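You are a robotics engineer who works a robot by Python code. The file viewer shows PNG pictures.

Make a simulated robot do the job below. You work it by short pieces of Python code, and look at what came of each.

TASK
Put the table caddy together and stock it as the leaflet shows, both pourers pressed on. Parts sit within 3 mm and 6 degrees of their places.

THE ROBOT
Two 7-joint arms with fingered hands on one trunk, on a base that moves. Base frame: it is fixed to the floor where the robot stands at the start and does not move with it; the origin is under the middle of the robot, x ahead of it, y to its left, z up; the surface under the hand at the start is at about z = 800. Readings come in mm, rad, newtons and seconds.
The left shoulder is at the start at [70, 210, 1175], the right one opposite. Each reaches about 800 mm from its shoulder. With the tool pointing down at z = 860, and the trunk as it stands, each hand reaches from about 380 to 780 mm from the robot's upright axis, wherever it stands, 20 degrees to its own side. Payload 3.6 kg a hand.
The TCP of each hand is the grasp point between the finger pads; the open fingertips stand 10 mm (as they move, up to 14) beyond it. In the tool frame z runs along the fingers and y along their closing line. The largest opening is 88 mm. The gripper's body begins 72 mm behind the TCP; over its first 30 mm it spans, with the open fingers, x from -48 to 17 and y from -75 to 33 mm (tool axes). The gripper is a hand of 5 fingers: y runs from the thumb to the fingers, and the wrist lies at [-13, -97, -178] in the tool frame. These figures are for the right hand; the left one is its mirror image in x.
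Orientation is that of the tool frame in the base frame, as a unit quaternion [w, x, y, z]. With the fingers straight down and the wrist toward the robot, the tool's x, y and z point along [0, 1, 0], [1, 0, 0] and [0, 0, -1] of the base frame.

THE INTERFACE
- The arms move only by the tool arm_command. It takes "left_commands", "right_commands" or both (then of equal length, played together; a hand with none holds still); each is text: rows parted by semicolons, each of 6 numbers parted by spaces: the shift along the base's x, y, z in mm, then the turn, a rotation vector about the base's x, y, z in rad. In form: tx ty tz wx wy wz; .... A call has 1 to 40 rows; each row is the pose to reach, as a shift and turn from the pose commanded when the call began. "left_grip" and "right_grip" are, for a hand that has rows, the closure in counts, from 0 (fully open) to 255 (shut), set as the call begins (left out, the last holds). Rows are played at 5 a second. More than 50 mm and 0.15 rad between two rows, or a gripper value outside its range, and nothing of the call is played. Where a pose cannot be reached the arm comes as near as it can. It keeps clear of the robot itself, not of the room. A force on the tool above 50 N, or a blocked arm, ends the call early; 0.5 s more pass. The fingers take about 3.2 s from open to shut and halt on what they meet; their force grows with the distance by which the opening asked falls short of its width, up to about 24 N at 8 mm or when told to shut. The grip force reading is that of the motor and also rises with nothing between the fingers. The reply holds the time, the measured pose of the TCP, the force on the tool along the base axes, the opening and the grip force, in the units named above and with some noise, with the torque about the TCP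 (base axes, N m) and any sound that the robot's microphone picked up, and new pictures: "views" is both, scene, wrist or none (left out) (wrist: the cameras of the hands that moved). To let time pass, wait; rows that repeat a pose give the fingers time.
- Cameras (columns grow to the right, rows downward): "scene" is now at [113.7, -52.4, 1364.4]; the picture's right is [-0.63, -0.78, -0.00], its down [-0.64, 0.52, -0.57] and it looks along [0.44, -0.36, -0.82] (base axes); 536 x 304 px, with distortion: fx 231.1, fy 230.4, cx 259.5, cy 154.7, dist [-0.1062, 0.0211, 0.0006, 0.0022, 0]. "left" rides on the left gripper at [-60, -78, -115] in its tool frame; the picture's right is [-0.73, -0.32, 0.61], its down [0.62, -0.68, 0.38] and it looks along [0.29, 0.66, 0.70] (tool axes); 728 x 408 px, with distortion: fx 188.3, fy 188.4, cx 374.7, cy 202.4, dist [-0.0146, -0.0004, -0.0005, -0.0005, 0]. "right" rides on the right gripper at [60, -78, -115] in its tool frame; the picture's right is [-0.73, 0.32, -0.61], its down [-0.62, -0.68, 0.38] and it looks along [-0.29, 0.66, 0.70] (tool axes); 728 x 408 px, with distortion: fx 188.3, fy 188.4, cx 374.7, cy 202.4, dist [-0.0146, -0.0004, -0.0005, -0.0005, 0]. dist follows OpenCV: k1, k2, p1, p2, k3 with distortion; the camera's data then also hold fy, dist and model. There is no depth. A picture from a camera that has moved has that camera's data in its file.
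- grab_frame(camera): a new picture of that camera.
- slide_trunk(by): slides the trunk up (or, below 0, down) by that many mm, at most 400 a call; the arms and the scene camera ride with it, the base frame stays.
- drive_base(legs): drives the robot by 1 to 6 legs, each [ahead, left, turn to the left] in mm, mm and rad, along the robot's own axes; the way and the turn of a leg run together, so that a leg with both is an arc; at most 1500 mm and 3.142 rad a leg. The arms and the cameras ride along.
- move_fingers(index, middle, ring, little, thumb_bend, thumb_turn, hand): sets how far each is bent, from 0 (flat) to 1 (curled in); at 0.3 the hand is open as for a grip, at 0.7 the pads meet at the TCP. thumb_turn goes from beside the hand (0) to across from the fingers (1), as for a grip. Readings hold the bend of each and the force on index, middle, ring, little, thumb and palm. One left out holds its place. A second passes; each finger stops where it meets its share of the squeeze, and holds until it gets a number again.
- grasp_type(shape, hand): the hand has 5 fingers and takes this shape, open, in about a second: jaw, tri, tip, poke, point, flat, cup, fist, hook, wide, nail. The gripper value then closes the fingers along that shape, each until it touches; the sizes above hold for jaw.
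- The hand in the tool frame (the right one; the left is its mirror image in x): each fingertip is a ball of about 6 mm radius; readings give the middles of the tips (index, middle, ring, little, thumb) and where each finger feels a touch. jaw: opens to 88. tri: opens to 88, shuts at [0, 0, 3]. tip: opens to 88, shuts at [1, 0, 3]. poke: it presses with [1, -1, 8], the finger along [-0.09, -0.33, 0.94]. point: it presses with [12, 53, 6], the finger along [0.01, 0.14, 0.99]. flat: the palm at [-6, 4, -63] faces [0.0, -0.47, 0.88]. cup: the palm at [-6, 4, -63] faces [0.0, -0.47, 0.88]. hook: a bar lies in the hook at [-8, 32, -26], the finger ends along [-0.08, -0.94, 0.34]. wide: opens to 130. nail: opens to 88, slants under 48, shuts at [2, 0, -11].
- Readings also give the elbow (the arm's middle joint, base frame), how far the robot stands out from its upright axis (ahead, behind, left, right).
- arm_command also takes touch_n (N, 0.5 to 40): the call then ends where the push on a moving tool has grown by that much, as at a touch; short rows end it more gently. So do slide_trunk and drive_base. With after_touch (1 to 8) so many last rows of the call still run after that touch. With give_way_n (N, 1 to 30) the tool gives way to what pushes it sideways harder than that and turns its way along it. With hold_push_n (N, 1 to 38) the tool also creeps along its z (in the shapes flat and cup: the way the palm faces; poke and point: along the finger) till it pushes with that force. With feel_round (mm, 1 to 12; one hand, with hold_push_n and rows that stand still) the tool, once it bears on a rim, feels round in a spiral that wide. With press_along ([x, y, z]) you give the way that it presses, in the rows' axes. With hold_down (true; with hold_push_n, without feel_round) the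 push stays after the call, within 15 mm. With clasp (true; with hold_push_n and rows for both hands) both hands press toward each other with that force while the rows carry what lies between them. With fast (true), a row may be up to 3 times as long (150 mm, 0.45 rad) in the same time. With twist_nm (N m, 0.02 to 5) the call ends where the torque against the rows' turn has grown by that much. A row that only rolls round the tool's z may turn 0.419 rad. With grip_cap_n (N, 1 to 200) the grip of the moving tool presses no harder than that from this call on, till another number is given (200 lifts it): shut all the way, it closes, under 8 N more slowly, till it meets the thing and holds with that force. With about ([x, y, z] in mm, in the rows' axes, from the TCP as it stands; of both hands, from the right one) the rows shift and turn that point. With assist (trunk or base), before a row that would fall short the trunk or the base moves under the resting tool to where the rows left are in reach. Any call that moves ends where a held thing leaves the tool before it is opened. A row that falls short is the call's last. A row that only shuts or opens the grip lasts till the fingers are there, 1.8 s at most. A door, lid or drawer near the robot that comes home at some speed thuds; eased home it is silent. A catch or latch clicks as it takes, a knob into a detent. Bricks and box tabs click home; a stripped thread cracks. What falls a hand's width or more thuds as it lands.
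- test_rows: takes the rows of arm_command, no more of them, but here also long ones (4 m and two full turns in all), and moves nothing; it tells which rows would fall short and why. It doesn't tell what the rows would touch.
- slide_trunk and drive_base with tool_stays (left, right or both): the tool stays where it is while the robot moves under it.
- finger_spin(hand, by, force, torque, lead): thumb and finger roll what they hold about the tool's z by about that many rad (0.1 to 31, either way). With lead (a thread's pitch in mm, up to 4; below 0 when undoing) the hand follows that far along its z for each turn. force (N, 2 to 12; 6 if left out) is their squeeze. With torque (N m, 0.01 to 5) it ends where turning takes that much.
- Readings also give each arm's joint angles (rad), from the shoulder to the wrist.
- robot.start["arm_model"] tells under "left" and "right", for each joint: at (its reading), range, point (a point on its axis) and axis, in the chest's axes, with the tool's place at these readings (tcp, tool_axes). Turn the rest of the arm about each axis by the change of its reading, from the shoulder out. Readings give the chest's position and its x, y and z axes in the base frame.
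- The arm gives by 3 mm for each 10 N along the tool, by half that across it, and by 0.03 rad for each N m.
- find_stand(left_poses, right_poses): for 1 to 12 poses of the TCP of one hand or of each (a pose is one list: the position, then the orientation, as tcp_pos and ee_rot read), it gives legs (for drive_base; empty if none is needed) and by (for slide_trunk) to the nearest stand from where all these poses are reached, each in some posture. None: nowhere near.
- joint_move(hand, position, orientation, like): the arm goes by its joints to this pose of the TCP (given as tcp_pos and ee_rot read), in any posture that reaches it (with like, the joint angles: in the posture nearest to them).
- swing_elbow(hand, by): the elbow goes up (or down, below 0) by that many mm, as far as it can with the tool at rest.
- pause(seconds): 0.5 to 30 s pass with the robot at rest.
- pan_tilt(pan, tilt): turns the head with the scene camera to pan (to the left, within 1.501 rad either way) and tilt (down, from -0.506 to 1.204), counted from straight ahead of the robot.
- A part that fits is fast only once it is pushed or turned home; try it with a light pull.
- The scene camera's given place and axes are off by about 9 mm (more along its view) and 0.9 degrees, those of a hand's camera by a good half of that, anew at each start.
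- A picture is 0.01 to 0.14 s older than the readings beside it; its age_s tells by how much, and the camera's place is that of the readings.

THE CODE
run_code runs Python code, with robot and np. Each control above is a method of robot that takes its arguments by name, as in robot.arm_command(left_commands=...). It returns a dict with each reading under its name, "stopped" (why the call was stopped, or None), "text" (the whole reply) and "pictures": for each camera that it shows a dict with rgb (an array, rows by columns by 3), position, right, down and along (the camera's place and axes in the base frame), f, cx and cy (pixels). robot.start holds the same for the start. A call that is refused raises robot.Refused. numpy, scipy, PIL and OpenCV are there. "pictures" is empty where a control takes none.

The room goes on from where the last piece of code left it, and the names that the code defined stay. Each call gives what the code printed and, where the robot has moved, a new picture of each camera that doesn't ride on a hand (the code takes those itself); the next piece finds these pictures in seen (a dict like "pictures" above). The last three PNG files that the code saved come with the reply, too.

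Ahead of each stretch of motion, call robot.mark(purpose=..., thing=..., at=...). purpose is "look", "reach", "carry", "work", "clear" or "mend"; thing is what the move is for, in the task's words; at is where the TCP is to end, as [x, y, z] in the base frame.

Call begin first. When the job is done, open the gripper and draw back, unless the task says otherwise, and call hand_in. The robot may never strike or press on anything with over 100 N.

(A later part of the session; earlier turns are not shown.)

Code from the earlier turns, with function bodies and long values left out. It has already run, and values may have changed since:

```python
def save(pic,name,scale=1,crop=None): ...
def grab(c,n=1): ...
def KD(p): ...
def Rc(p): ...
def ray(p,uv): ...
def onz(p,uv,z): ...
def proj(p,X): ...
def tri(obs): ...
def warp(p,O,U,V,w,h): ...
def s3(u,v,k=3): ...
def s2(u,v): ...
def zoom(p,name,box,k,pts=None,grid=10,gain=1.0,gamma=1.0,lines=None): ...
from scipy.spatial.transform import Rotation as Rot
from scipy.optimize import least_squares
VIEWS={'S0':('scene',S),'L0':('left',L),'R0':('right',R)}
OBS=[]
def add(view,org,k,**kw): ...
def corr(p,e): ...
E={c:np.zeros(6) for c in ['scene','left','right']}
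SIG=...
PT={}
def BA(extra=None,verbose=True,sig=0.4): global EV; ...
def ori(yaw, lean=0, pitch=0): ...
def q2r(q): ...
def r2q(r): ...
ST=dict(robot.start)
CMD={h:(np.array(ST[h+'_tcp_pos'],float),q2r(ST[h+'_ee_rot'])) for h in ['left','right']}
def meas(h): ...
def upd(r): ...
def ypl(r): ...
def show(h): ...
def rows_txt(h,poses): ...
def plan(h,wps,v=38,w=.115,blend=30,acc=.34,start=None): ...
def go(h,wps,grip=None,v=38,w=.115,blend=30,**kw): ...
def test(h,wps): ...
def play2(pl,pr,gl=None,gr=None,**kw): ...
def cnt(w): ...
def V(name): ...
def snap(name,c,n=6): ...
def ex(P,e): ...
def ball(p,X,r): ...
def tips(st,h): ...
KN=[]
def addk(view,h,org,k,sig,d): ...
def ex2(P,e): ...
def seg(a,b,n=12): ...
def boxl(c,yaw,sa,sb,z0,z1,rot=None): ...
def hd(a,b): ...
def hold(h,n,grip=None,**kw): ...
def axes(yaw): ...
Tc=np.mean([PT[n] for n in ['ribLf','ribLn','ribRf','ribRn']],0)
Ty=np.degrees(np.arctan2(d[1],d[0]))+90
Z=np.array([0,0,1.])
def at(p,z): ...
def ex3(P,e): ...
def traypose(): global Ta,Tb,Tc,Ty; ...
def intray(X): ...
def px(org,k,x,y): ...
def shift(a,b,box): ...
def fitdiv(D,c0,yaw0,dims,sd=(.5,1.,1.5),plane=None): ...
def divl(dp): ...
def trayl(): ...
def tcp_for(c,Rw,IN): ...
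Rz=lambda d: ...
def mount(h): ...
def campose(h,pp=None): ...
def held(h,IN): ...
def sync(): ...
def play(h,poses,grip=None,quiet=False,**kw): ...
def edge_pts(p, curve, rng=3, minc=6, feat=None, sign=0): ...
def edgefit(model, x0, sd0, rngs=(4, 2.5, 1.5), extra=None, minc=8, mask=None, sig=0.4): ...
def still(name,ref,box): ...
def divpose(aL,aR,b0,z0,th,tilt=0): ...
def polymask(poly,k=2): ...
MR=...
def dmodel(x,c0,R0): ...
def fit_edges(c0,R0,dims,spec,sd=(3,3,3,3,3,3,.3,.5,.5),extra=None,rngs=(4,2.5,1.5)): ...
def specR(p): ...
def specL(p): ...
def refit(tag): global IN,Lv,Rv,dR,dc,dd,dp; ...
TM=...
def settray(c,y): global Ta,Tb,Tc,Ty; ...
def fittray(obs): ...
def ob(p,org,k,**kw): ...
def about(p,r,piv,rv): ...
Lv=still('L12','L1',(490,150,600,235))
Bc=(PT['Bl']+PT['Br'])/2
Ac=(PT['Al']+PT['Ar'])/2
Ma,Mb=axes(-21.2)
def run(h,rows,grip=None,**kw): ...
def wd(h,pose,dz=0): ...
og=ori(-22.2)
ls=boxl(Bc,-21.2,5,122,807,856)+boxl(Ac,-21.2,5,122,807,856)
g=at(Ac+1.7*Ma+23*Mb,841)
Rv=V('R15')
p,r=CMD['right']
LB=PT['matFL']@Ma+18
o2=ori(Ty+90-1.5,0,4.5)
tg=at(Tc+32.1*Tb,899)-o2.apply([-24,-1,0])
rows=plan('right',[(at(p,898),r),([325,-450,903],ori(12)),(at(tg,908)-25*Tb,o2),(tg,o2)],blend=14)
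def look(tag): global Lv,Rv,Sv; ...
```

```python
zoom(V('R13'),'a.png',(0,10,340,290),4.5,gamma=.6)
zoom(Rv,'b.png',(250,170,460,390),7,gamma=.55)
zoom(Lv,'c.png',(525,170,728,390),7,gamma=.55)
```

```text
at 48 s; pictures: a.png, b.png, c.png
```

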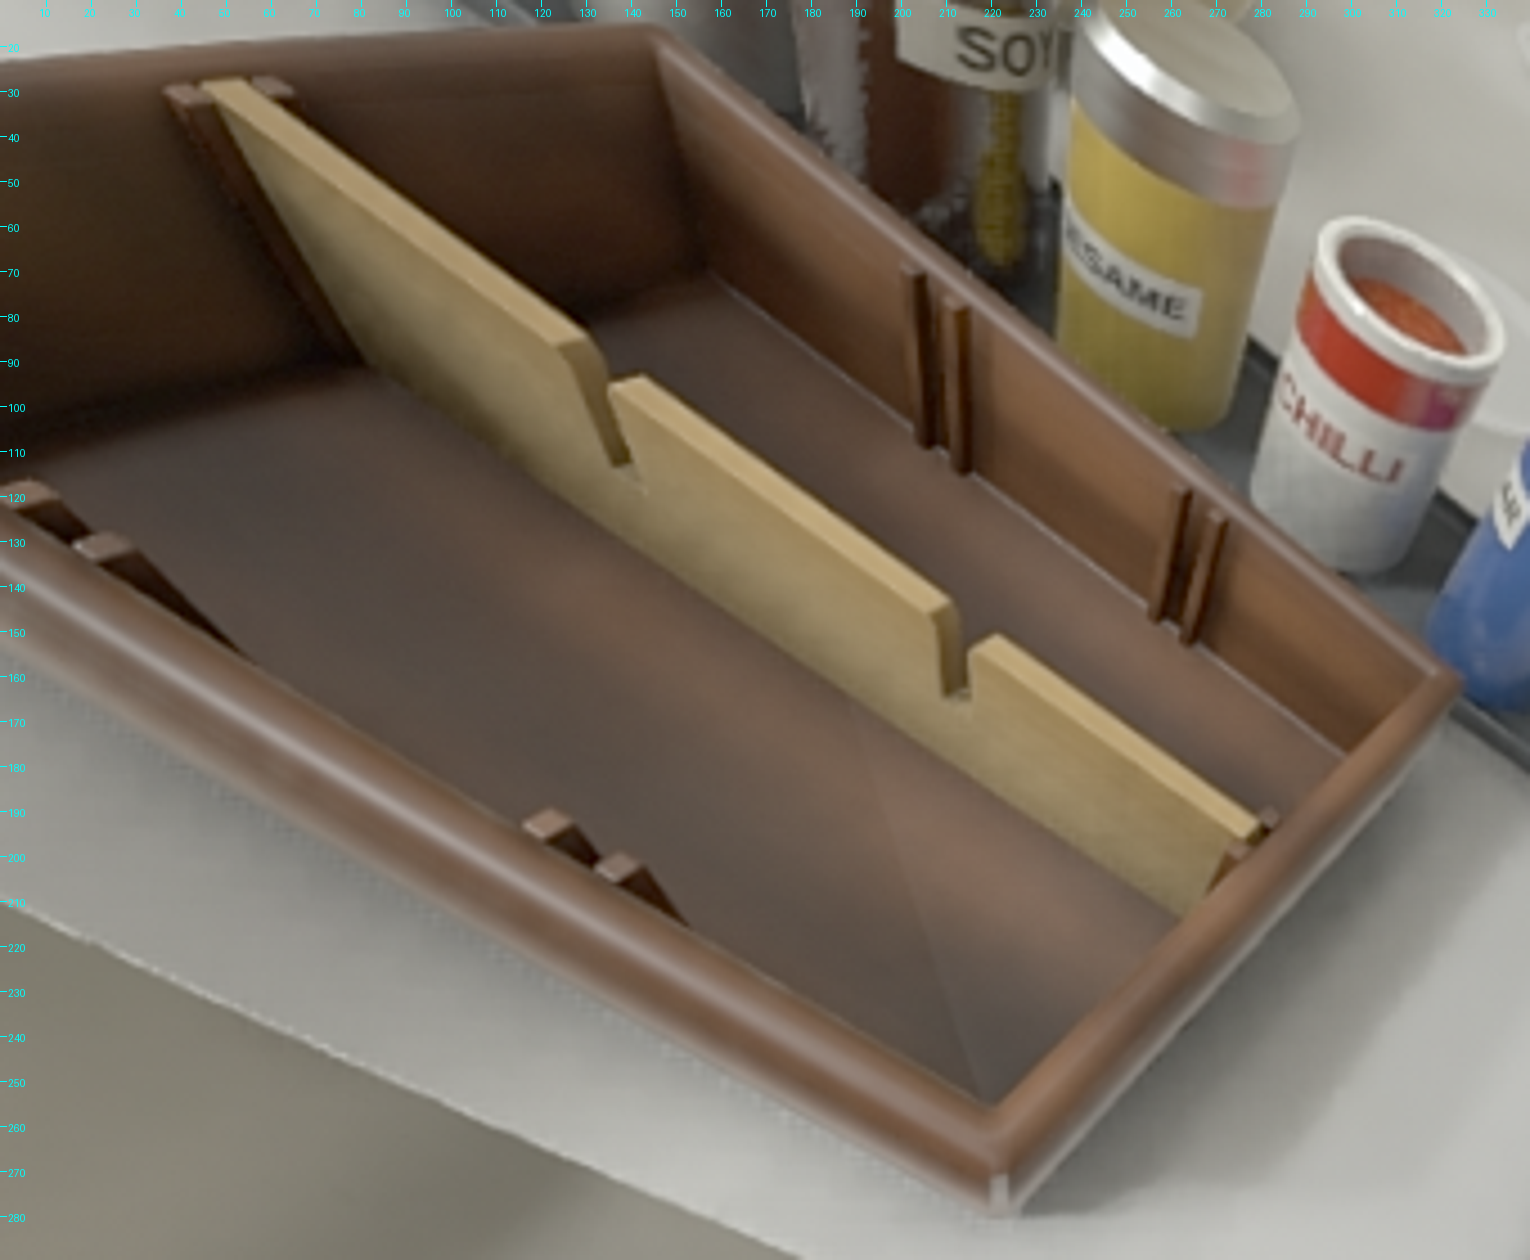

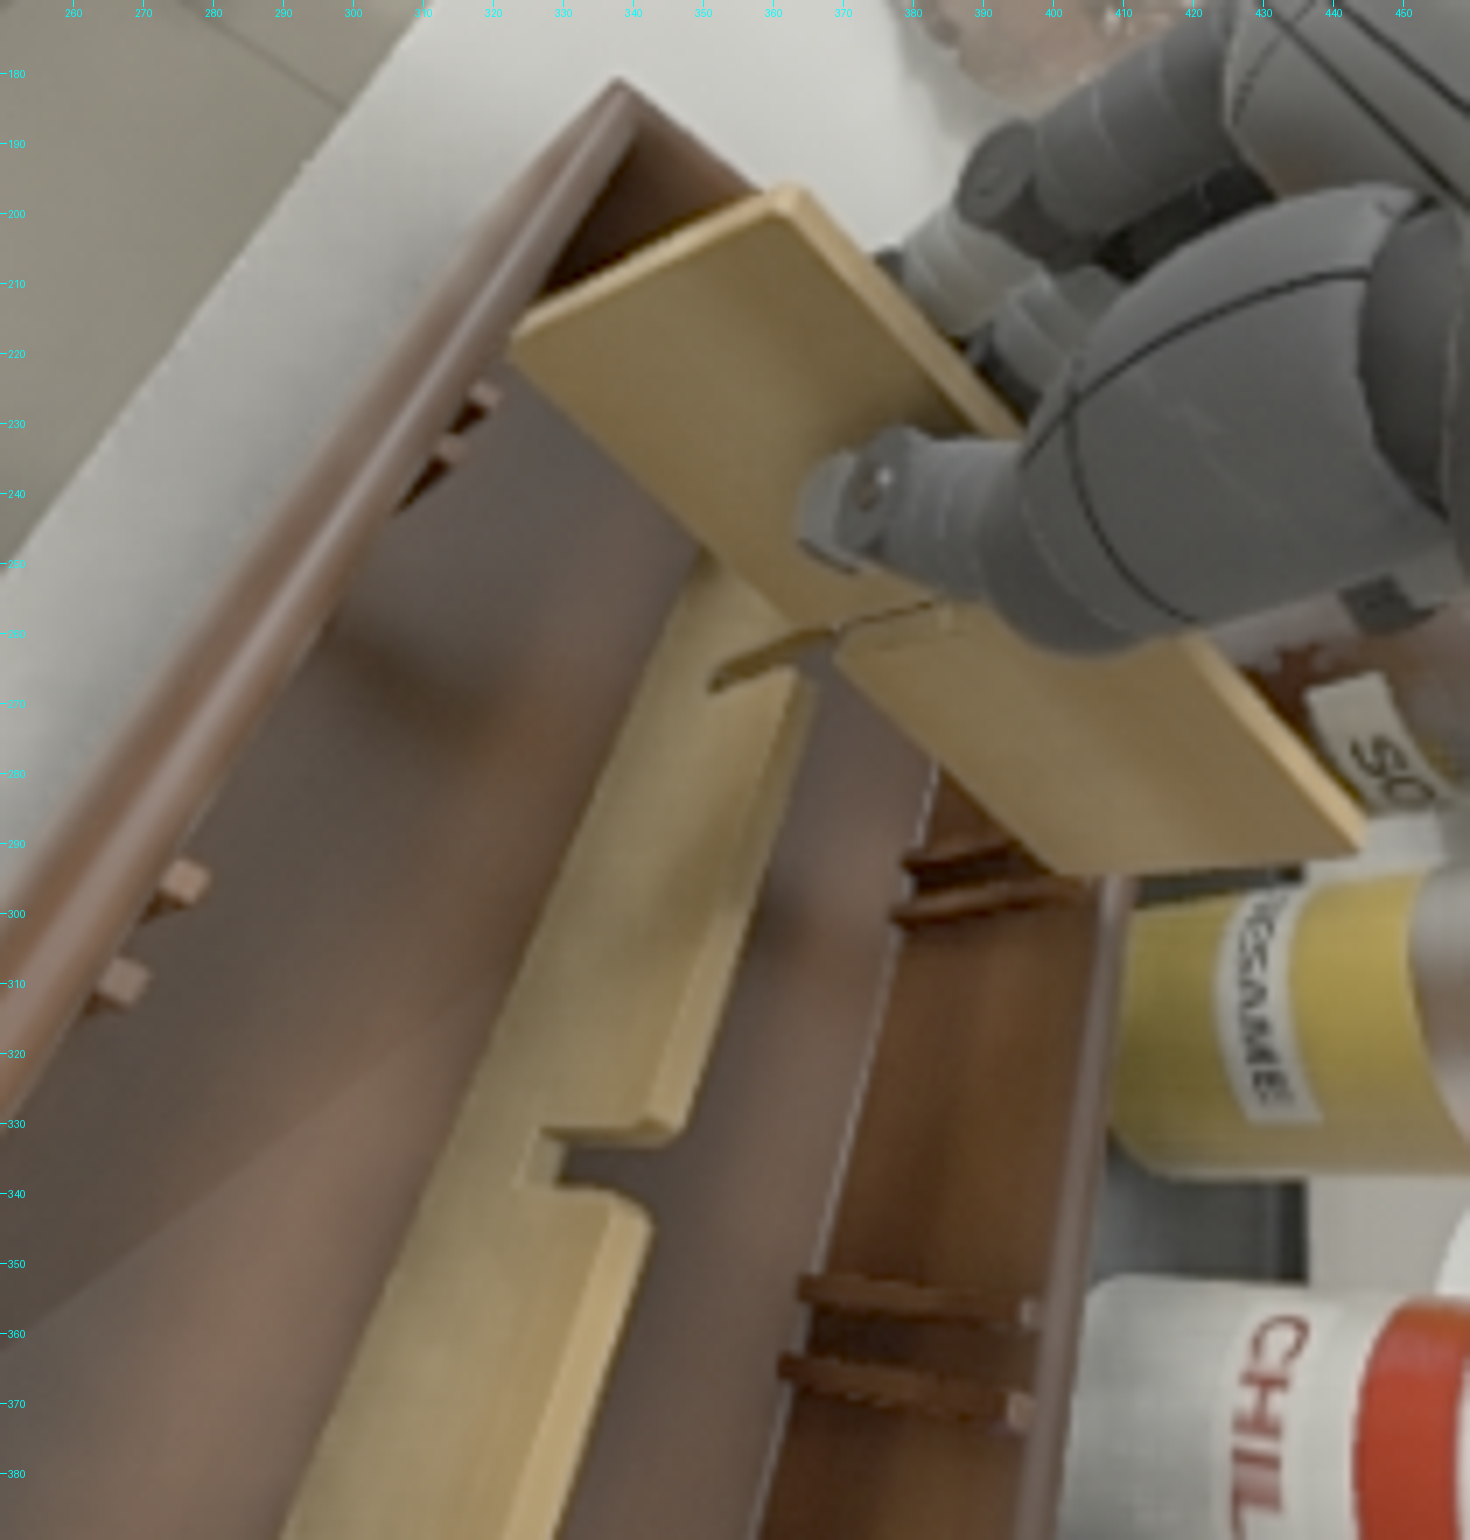

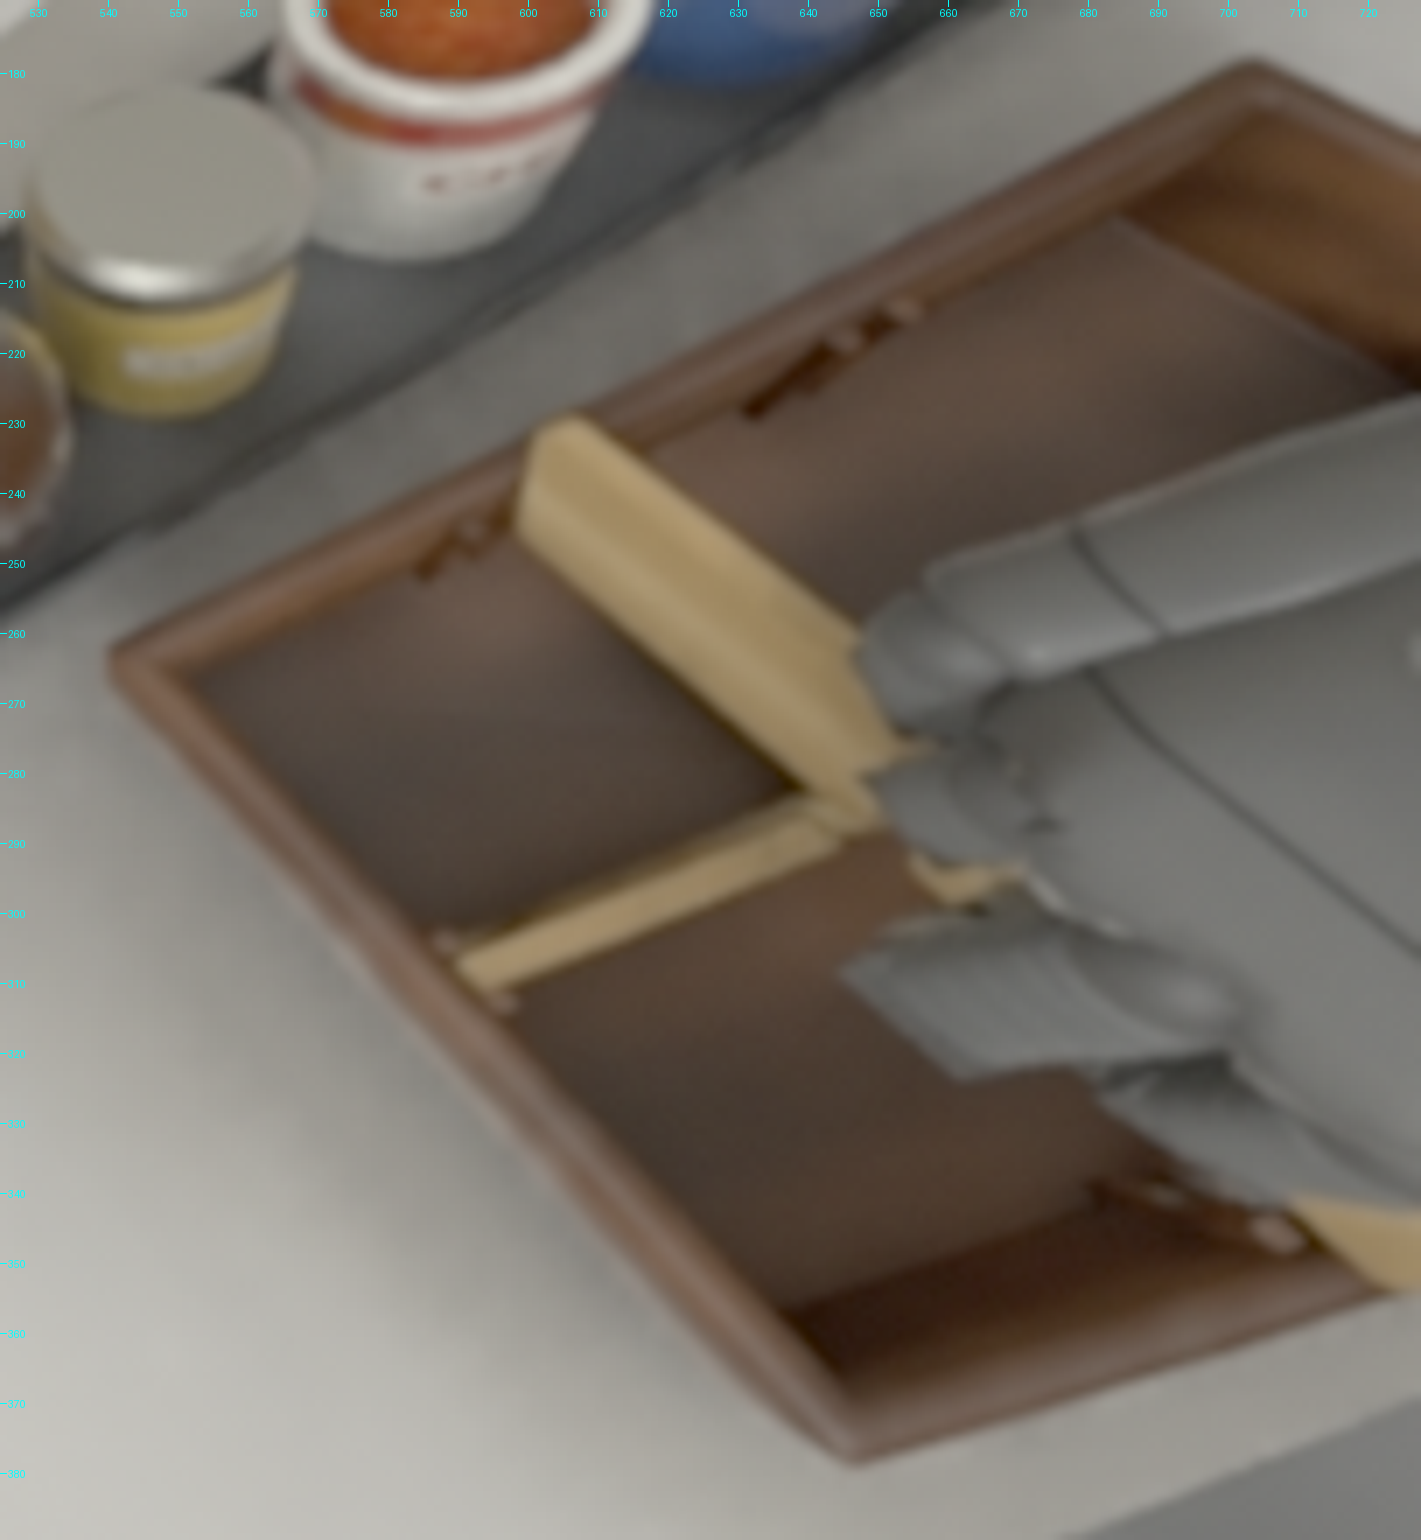

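```python
def add2(view,org,k,suf,**kw): add(view,org,k,**{n+suf:v for n,v in kw.items()})
add2('R13',(0,10),4.5,'_2',rn1=(26,492),rn2=(106,546),rn3=(547,824),rn4=(618,868),rf1=(914,267),rf2=(956,302),rf3=(1181,484),rf4=(1217,514),ribLn=(187,93),ribLf=(272,85),ribRf=(1268,817),ribRn=(1239,851))
add2('R16',(250,170),7,'_2',rn1=(484,397),rn2=(450,451),rn3=(184,881),rn4=(123,982),rf3=(1028,1314),rf4=(1018,1411),NL=(619,73))
add2('L16',(525,170),7,'_2',rf1=(474,531),rf3=(846,339),rf4=(904,309),rn1=(1277,1235),ribLf=(447,941),ribLn=(502,1002))
add('R13',(130,70),4,blue=(975,99),matNL=(791,1079),red=(1316,1109),white=(1451,1206),knob=(1112,1059))
add('R14',(130,70),4,white=(399,546),matNR=(1084,1247),Br=(1227,1082))
add('R14',(0,0),2,red=(182,199))
add('R15',(230,130),5,white=(179,511),Br=(1125,1108))
add('R16',(200,120),5,yellow=(1394,966))
def BA(extra=None,sig=0.4):
    names=sorted({o[1] for o in OBS if sum(q[1]==o[1] for q in OBS)>1 or '_' in o[1]})
    def init(n):
        o=[(corr(VIEWS[v][1],E[VIEWS[v][0]]),uv) for v,m,uv in OBS if m==n]
        return tri(o)[0] if len(o)>1 else onz(o[0][0],o[0][1],Tc[2])
    X0=[PT[n] if n in PT else init(n) for n in names]
    cams=list(E); vs=sorted({o[0] for o in OBS})
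    byv={v:([names.index(o[1]) for o in OBS if o[0]==v and o[1] in names],np.array([o[2] for o in OBS if o[0]==v and o[1] in names])) for v in vs}
    SV=np.array([.3,.3,.3,.001,.001,.001])
    nc=6*len(cams); nv=6*len(vs)
    def un(x): return {c:x[6*i:6*i+6]*SIG[c] for i,c in enumerate(cams)},{v:x[nc+6*i:nc+6*i+6]*SV for i,v in enumerate(vs)},x[nc+nv:].reshape(-1,3)
    def f(x):
        e,ev,X=un(x); r=[x[:nc+nv]]
        for v in vs:
            c,p=VIEWS[v]; i,uv=byv[v]
            if len(i): r.append(((proj(corr(p,e[c]+ev[v]),X[i])-uv)/sig).ravel())
        if extra: r.append(np.ravel(extra(dict(zip(names,X)),e)))
        return np.concatenate(r)
    s=least_squares(f,np.r_[np.concatenate([E[c]/SIG[c] for c in cams]),np.zeros(nv),np.ravel(X0)],loss='soft_l1',f_scale=2,max_nfev=25)
    e,ev,X=un(s.x); E.update(e); PT.update(dict(zip(names,X)))
    global EV; EV=ev
    for c in cams: print(c,e[c][:3],np.degrees(e[c][3:]))
    for v in vs: print(v,(ev[v]/SV).round(1),'rms',np.sqrt(np.mean((proj(V(v),X[byv[v][0]])-byv[v][1])**2)).round(2))
def rigid(P,suf):
    ns=[n for n in TM if n+suf in P and n[0]=='r']; X=np.array([P[n+suf] for n in ns]); M=np.array([TM[n] for n in ns])
    x=X[:,:2]-X[:,:2].mean(0); m=M-M.mean(0); th=np.arctan2((m[:,0]*x[:,1]-m[:,1]*x[:,0]).sum(),(m*x).sum())
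    Q=np.array([[np.cos(th),np.sin(th)],[-np.sin(th),np.cos(th)]]); s=((m@Q)*x).sum()/(m*m).sum()
    c=np.r_[X[:,:2].mean(0)-s*M.mean(0)@Q,X[:,2].mean()]
    return c,np.degrees(th),s,np.r_[(x-s*m@Q).ravel(),X[:,2]-c[2]]
def ex4(P,e):
    a=rigid(P,''); b=rigid(P,'_2')
    return np.r_[ex(P,e),np.concatenate([(proj(corr(VIEWS[v][1],e[VIEWS[v][0]]),X)-uv)/s/2 for v,X,uv,s in KN]),a[3]/.15,b[3]/.15,(a[2]-b[2])/.0005,(a[0][2]-b[0][2])/.05]
import time; t0=time.time(); BA(ex4); print(time.time()-t0)
c,y,s,_=rigid(PT,'_2'); print(c,y,s,rigid(PT,'')[:3]); settray(c,y)
for n in ['Ll','Lr','Bl','Br','red','white','knob','matNL','NRb','blue','yellow','brown','chilli','green','tube']: print(n,PT[n])
```

```text
scene [  4.99  -0.84 -12.33] [-0.61  0.18 -0.09]
left [-2.7  -0.36 14.3 ] [0.02 0.32 0.1 ]
right [-1.65  1.92 -7.58] [ 0.28 -0.26  0.12]
L0 [-0.1  1.  -0.4 -4.5  0.5 -0.1] rms 0.41
L1 [-0.6 -0.2  0.1  1.6 -0.2  0.8] rms 0.37
L16 [ 0.1 -0.6  0.4  0.5 -0.4 -0.6] rms 0.28
R0 [ 1.1 -0.7 -1.6  0.3  0.2  1. ] rms 0.32
R1 [ 1.5  1.2  0.   0.   0.6 -1. ] rms 0.42
R13 [-1.7 -1.2  5.8  1.3 -0.1 -0.9] rms 0.33
R14 [-0.3 -1.2  0.5 -0.  -0.   1.5] rms 0.21
R15 [-0.7 -0.1 -0.4 -0.1 -0.3  0.2] rms 0.11
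R16 [-0.6  0.1 -0.4 -0.3 -0.4  0.6] rms 0.34
R2 [-0.7  0.1 -2.7 -1.3 -0.5  0.2] rms 0.27
R4 [ 0.7  1.5  1.4  0.4 -0.  -1.4] rms 0.47
S0 [-0.  -0.  -0.  -0.1 -0.1 -0.1] rms 0.34
7.26311182975769
[ 446.38 -151.47  855.92] -23.488882693050567 1.0019172573194073 (array([ 446.42, -149.8 ,  855.92]), np.float64(-23.12939216877202), np.float64(1.0018793663533596))
Ll [ 365.87 -357.09  855.96]
Lr [ 299.   -530.15  856.31]
Bl [ 233.63 -565.38  856.05]
Br [ 189.53 -680.58  856.07]
red [ 282.85 -473.81  843.19]
white [ 251.78 -538.41  842.43]
knob [ 299.22 -399.3   834.83]
matNL [ 296.9  -318.73  804.54]
NRb [ 342.79 -215.85  802.12]
blue [ 531.25 -293.23  919.89]
yellow [ 580.67 -171.57  895.27]
brown [ 597.31 -112.04  920.54]
chilli [ 558.39 -231.39  885.25]
green [ 516.53 -351.31  894.8 ]
tube [ 623.12  -51.42 1038.27]
at 48 s; pictures: none, as the robot has not moved
```

```python
Rv=V('R16'); Rv['mask']=MR; Lv=V('L16'); Sv=still('S16','S0',(50,150,150,230))
D=[(Rv,(-1,1,-1),px((250,170),7,506,351),.5),(Rv,(1,1,-1),px((250,170),7,524,321),.7),(Rv,(-1,1,0),px((250,170),7,772,212),1),(Rv,(1,1,0),px((250,170),7,793,176),.7),
(Rv,(-1,-1,-1),px((250,170),7,1068,881),1),(Rv,(-1,-1,0),px((250,170),7,1364,855),.5),(Rv,(1,-1,0),px((250,170),7,1368,820),.7),
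(Lv,(1,-1,-1),px((525,170),7,514,528),.6),(Lv,(1,-1,0),px((525,170),7,533,429),.8),(Lv,(-1,-1,0),px((525,170),7,577,408),.8),(Lv,(1,1,-1),px((525,170),7,1385,1294),1.5),
(Sv,(0,1,-1),px((155,115),12,495,843),.5),(Sv,(0,1,0),px((155,115),12,438,700),1)]
dc,dR,dd,dp=fitdiv(D,at(Tc+32*Tb,910),Ty+90,np.array([5.1,122,49.5]),sd=(.1,1,.4))
ML=polymask([px((525,170),7,*q)*2 for q in [(835,640),(910,560),(1421,380),(1421,1230),(1270,1215),(1080,1120),(940,1100),(820,970),(890,880),(780,840),(780,790),(850,760)]]); Lv['mask']=ML
def specR2(p): return [(p,(-1,1,-1),(-1,.35,-1),16),(p,(-1,-.1,-1),(-1,-.93,-1),20),(p,(1,1,0),(1,-1,0),40),(p,(1,1,0),(1,1,-1),14),(p,(-1,-1,0),(-1,-1,-.9),14)]
def specL2(p): return [(p,(1,1,-1),(1,-1,-1),40),(p,(-1,-1,0),(-1,-.4,0),14),(p,(1,-1,0),(1,-1,-1),6)]
def specS2(p): return [(p,(1,1,0),(1,1,-1),6),(p,(1,1,0),(1,.1,0),6)]
dc,dR,dd,dp=fit_edges(dc,dR,[5.1,122,49.5],specR2(Rv)+specL2(Lv)+specS2(Sv),rngs=(2,1.5),sd=(2,2,2,2,2,2,.1,1,.4))
def ends():
    for m in [(0,1,-1),(0,-1,-1),(0,1,0),(0,-1,0)]: print(m,intray(dp(m)))
ends()
p,r=campose('right'); IN=(r.inv().apply(dc-p),r.inv()*dR,dd.copy()); print(IN[0],'plane offset',dR.inv().apply(p+r.apply([0,-.5,3])-dc))
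ls=divl(dp)+trayl()
zoom(Rv,'a.png',(250,170,460,390),7,gamma=.6,lines=[proj(Rv,l) for l in ls])
zoom(Lv,'b.png',(525,170,728,390),6,gamma=.6,lines=[proj(Lv,l) for l in ls])
zoom(Sv,'c.png',(155,115,265,210),12,gamma=.6,lines=[proj(Sv,l) for l in ls])
```

```text
res [-1.6 -0.4 -0.6  0.1  0.4 -0.7 -0.1  0.1 -0.1 -0.4  1.   0.9  0.1  0.4
  0.1  0.9  0.7  0.7 -1.1  1.7 -1.6 -0.8 -0.3 -2.7 -0.5 -1.9  0.   0.2
 -0.8]
x [ 462.67 -123.13  911.12    8.61    0.01   -3.21    5.1   122.24   49.18] sd [0.3  0.35 0.4  0.28 0.61 0.28 0.1  0.39 0.34]
x [ -0.49   0.3    0.58   0.37  -0.15   0.16   5.13 122.51  49.76] sd [0.23 0.22 0.26 0.27 0.29 0.2  0.1  0.41 0.28] [(16, -0.0), (20, -0.15), (14, -0.01), (14, -0.02), (14, -0.1), (18, -0.01), (14, 0.18), (6, -0.37), (6, -0.22), (6, -0.04)]
(0, 1, -1) [-64.77  35.6   16.22]
(0, -1, -1) [56.07 29.11 -2.88]
(0, 1, 0) [-57.02  35.25  65.37]
(0, -1, 0) [63.82 28.76 46.27]
[-25.53  -0.23 -12.75] plane offset [  0.18  22.8  -19.5 ]
at 48 s; pictures: a.png, b.png, c.png
```

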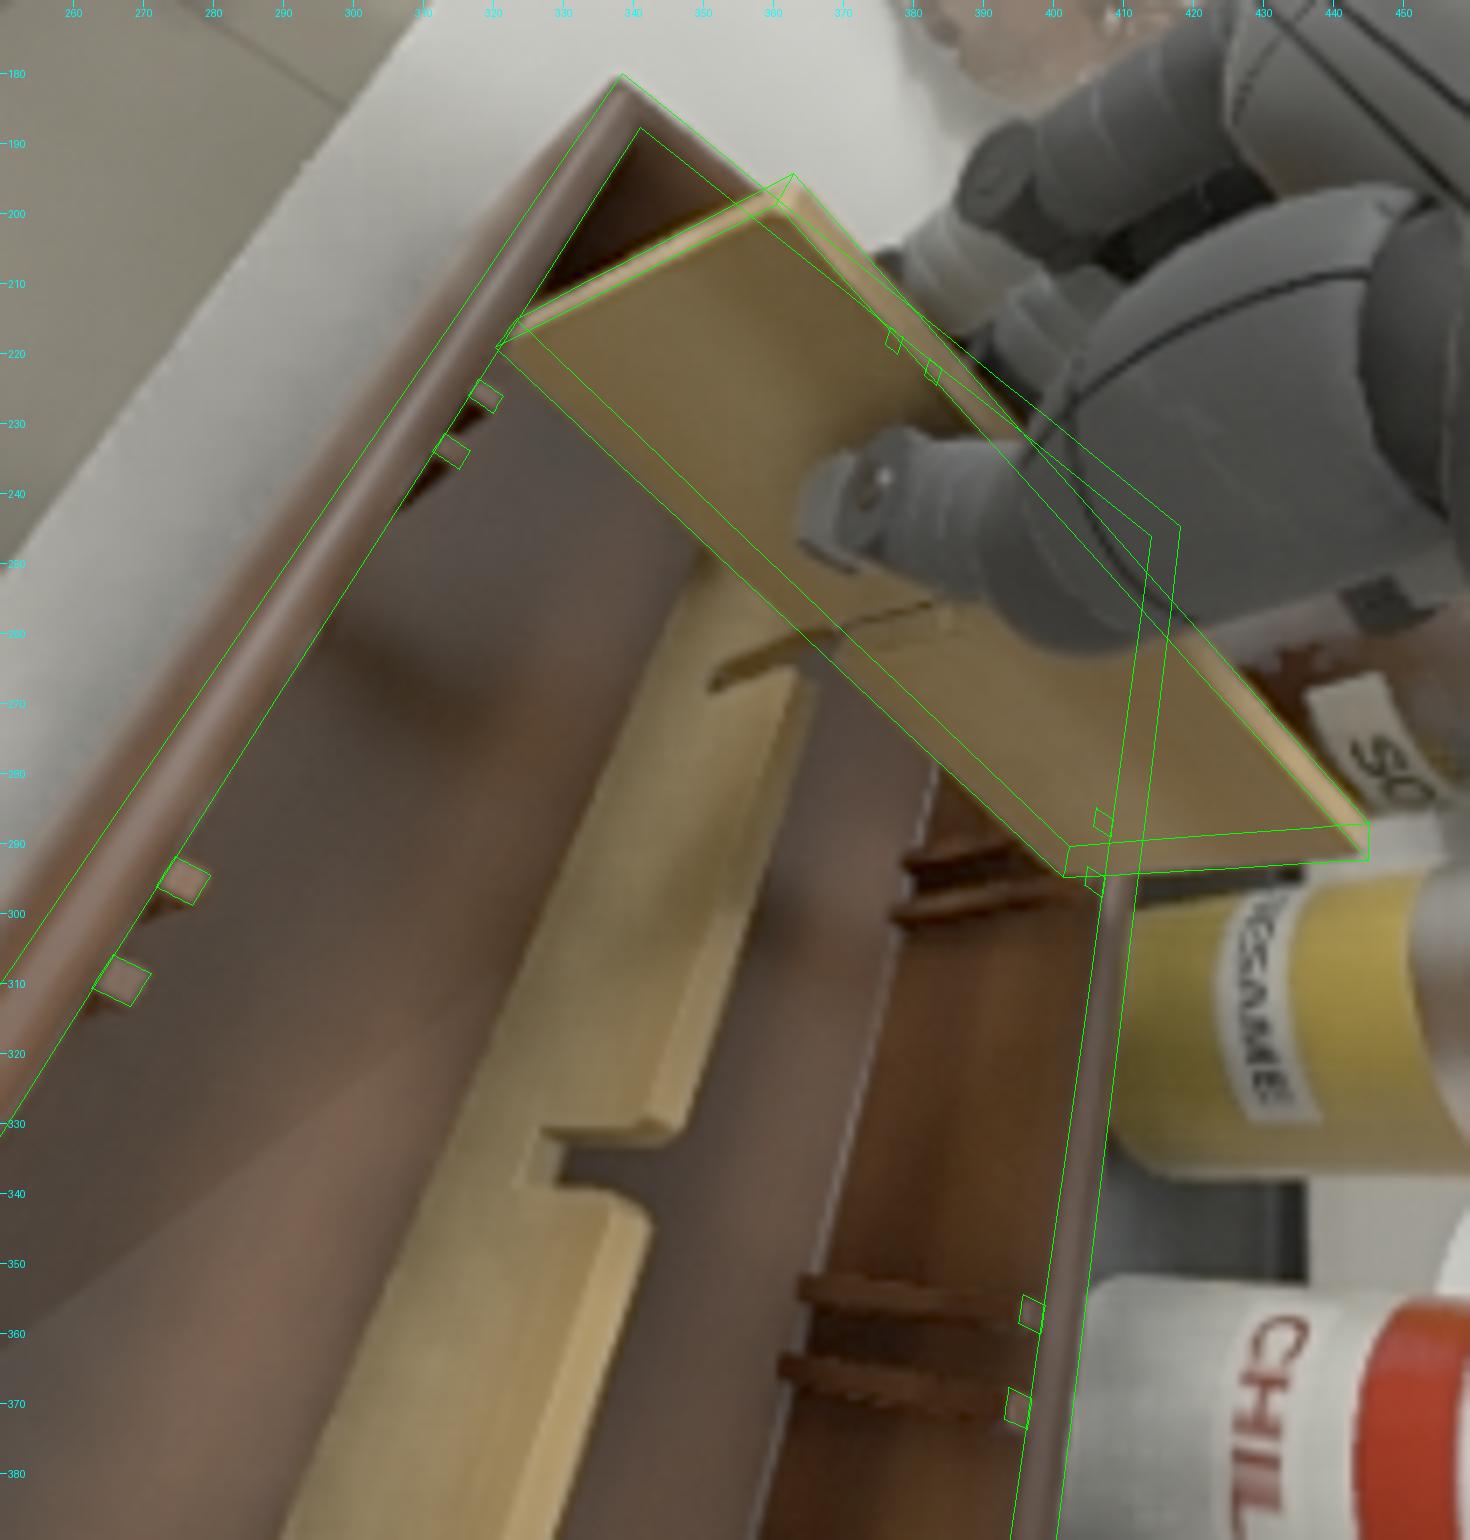

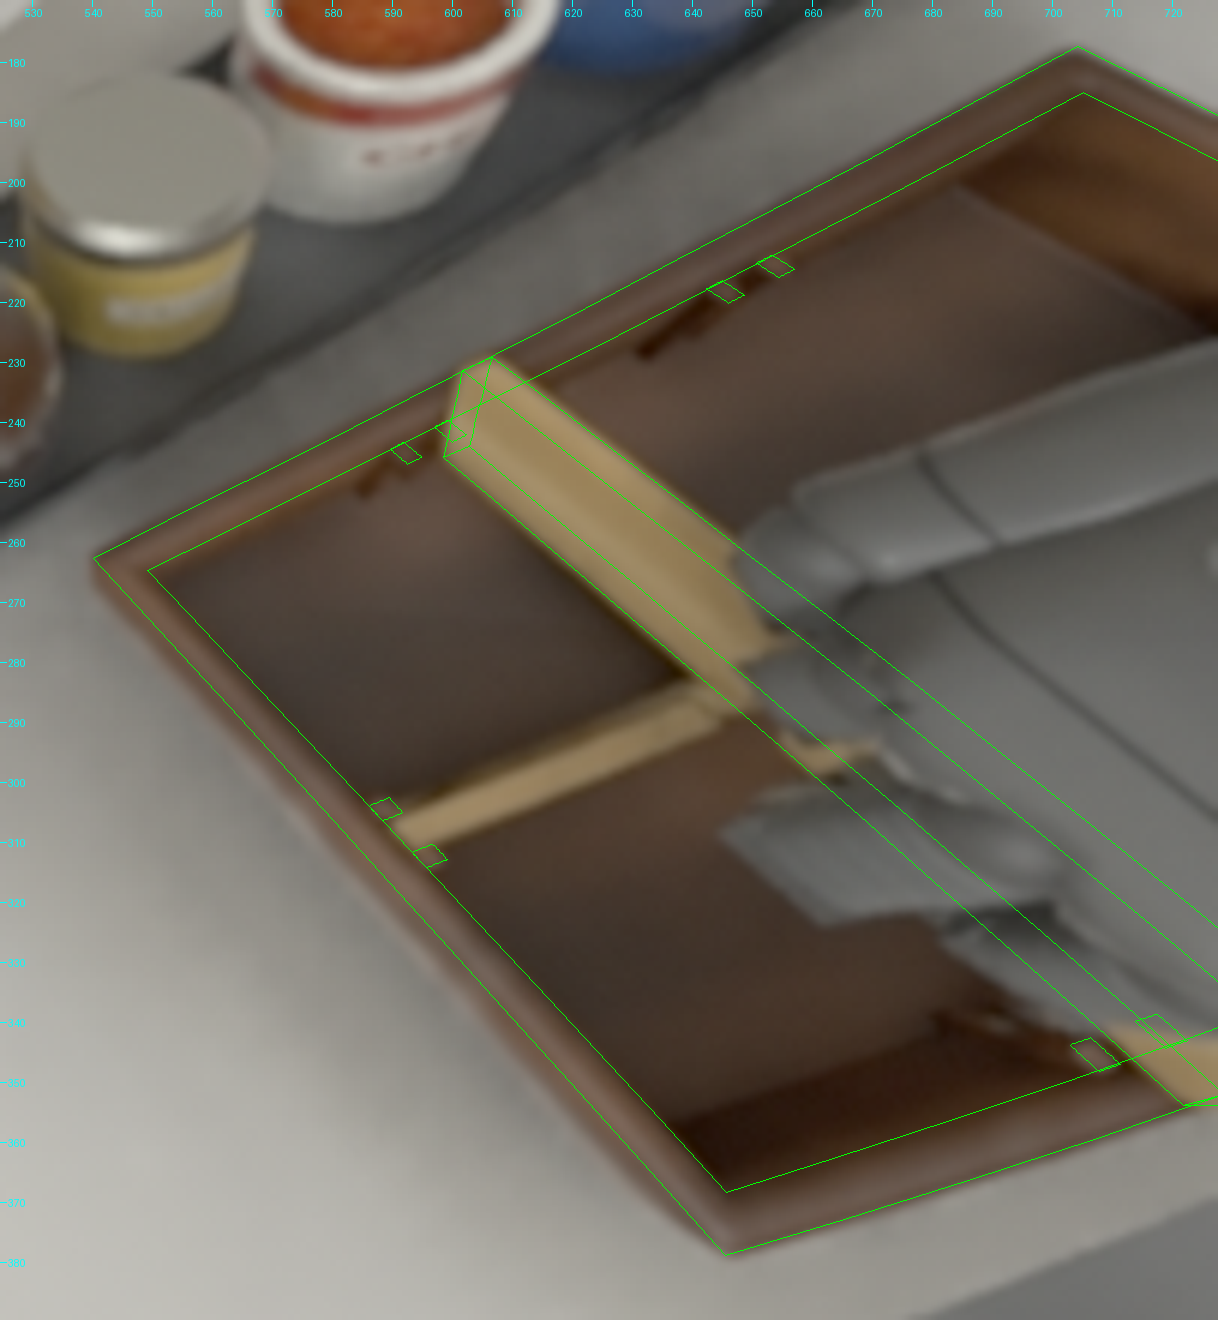

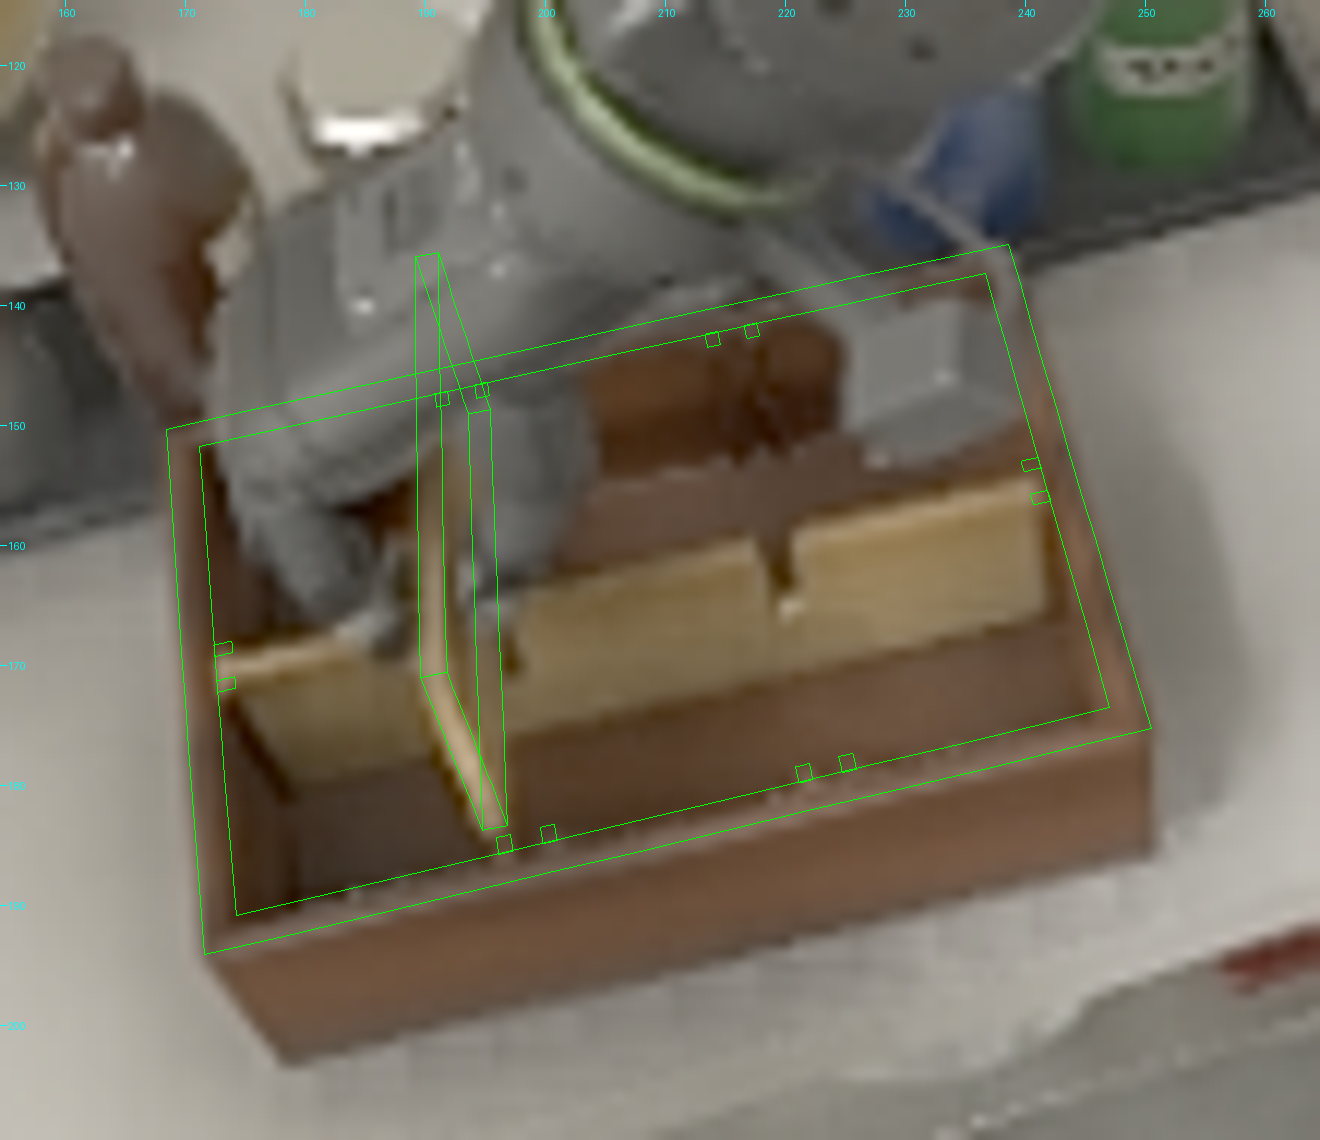

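```python
def spose(a,bN,bF,z,th=0,tilt=0):
    # a,z: middle of the bottom edge in the tray frame
    Rw=Rz(Ty+90+np.degrees((bF-bN)/122.4))*Rot.from_euler('y',tilt,degrees=True)*Rot.from_euler('x',th,degrees=True)
    return tcp_for(Tc+a*Ta+(bN+bF)/2*Tb+z*Z+Rw.apply([0,0,49.7]),Rw,IN)
sync()
w=[spose(-2.8,34.4,30.2,8,4.5),spose(0,32.1,32.1,3.5,0)]
print(w[1][0],ypl(w[1][1]))
run('right',plan('right',w,v=8,w=.07,blend=3))
def refit2(tag,sl=specL2,ss=specS2,box=(250,170,480,390)):
    global dc,dR,dd,dp,IN,Rv,Lv,Sv
    snap('R'+tag,'right'); snap('L'+tag,'left'); snap('S'+tag,'scene')
    Lv=still('L'+tag,'L16',(420,190,530,290)); Rv=V('R'+tag); Rv['mask']=MR; Lv['mask']=ML
    Sv=still('S'+tag,'S0',(50,150,150,230))
    p,r=campose('right')
    c0,R0=p+r.apply(IN[0]),r*IN[1]; best=None
    pin=p+r.apply([0,0,3])
    for a in np.arange(-12,12.1,.5):
        c,Rw=about(c0,R0,pin,np.radians(a)*R0.apply([1,0,0])); f=dmodel(np.r_[np.zeros(6),IN[2]],c,Rw)[2]
        sc=sum(np.minimum(edge_pts(q,f(np.linspace(m0,m1,n)),1.,0)[3],25).sum() for q,m0,m1,n in specR2(Rv))
        if best is None or sc>best[0]: best=(sc,a,c,Rw)
    print('turned in fingers',best[1])
    dc,dR,dd,dp=fit_edges(best[2],best[3],[5.1,122.4,49.7],specR2(Rv)+sl(Lv)+ss(Sv),rngs=(2.5,1.5),sd=(1,1,1,1,1,1,.1,.3,.3))
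    IN=(r.inv().apply(dc-p),r.inv()*dR,dd.copy()); ends()
    ls=divl(dp)+trayl()
    zoom(Rv,'a.png',box,7,gamma=.6,lines=[proj(Rv,l) for l in ls])
    zoom(Lv,'b.png',(525,170,728,390),6,gamma=.6,lines=[proj(Lv,l) for l in ls])
    zoom(Sv,'c.png',(155,115,265,210),10,gamma=.6,lines=[proj(Sv,l) for l in ls])
refit2('17')
```

```text
[ 438.   -112.35  892.62] [68.38  8.93  4.32]
right t 50.0 pos [ 438.14 -114.2   894.09] ypl [68.53  8.84  4.44] F [0.1, -0.7, 0.0] None T [-0.01, 0.02, 0.02] w 0.0 ff [12.4, 11.3, 0.1, 0.0, 23.8, 0.1] elbow [245.9, -460.4, 1134.8] stopped None
turned in fingers -0.5
x [  1.45  -0.83  -1.47   0.66   0.24   0.56   5.15 122.45  49.96] sd [0.23 0.19 0.28 0.33 0.28 0.23 0.09 0.24 0.25] [(16, -0.1), (20, 0.01), (14, 0.16), (14, -0.02), (14, 0.26), (18, 0.17), (14, -0.05), (6, -0.01), (6, -0.11), (5, 0.05)]
(0, 1, -1) [-59.88  31.07   3.69]
(0, -1, -1) [62.55 32.63  3.13]
(0, 1, 0) [-59.66  31.17  53.65]
(0, -1, 0) [62.78 32.74 53.1 ]
at 50 s; pictures: scene, a.png, b.png, c.png
```

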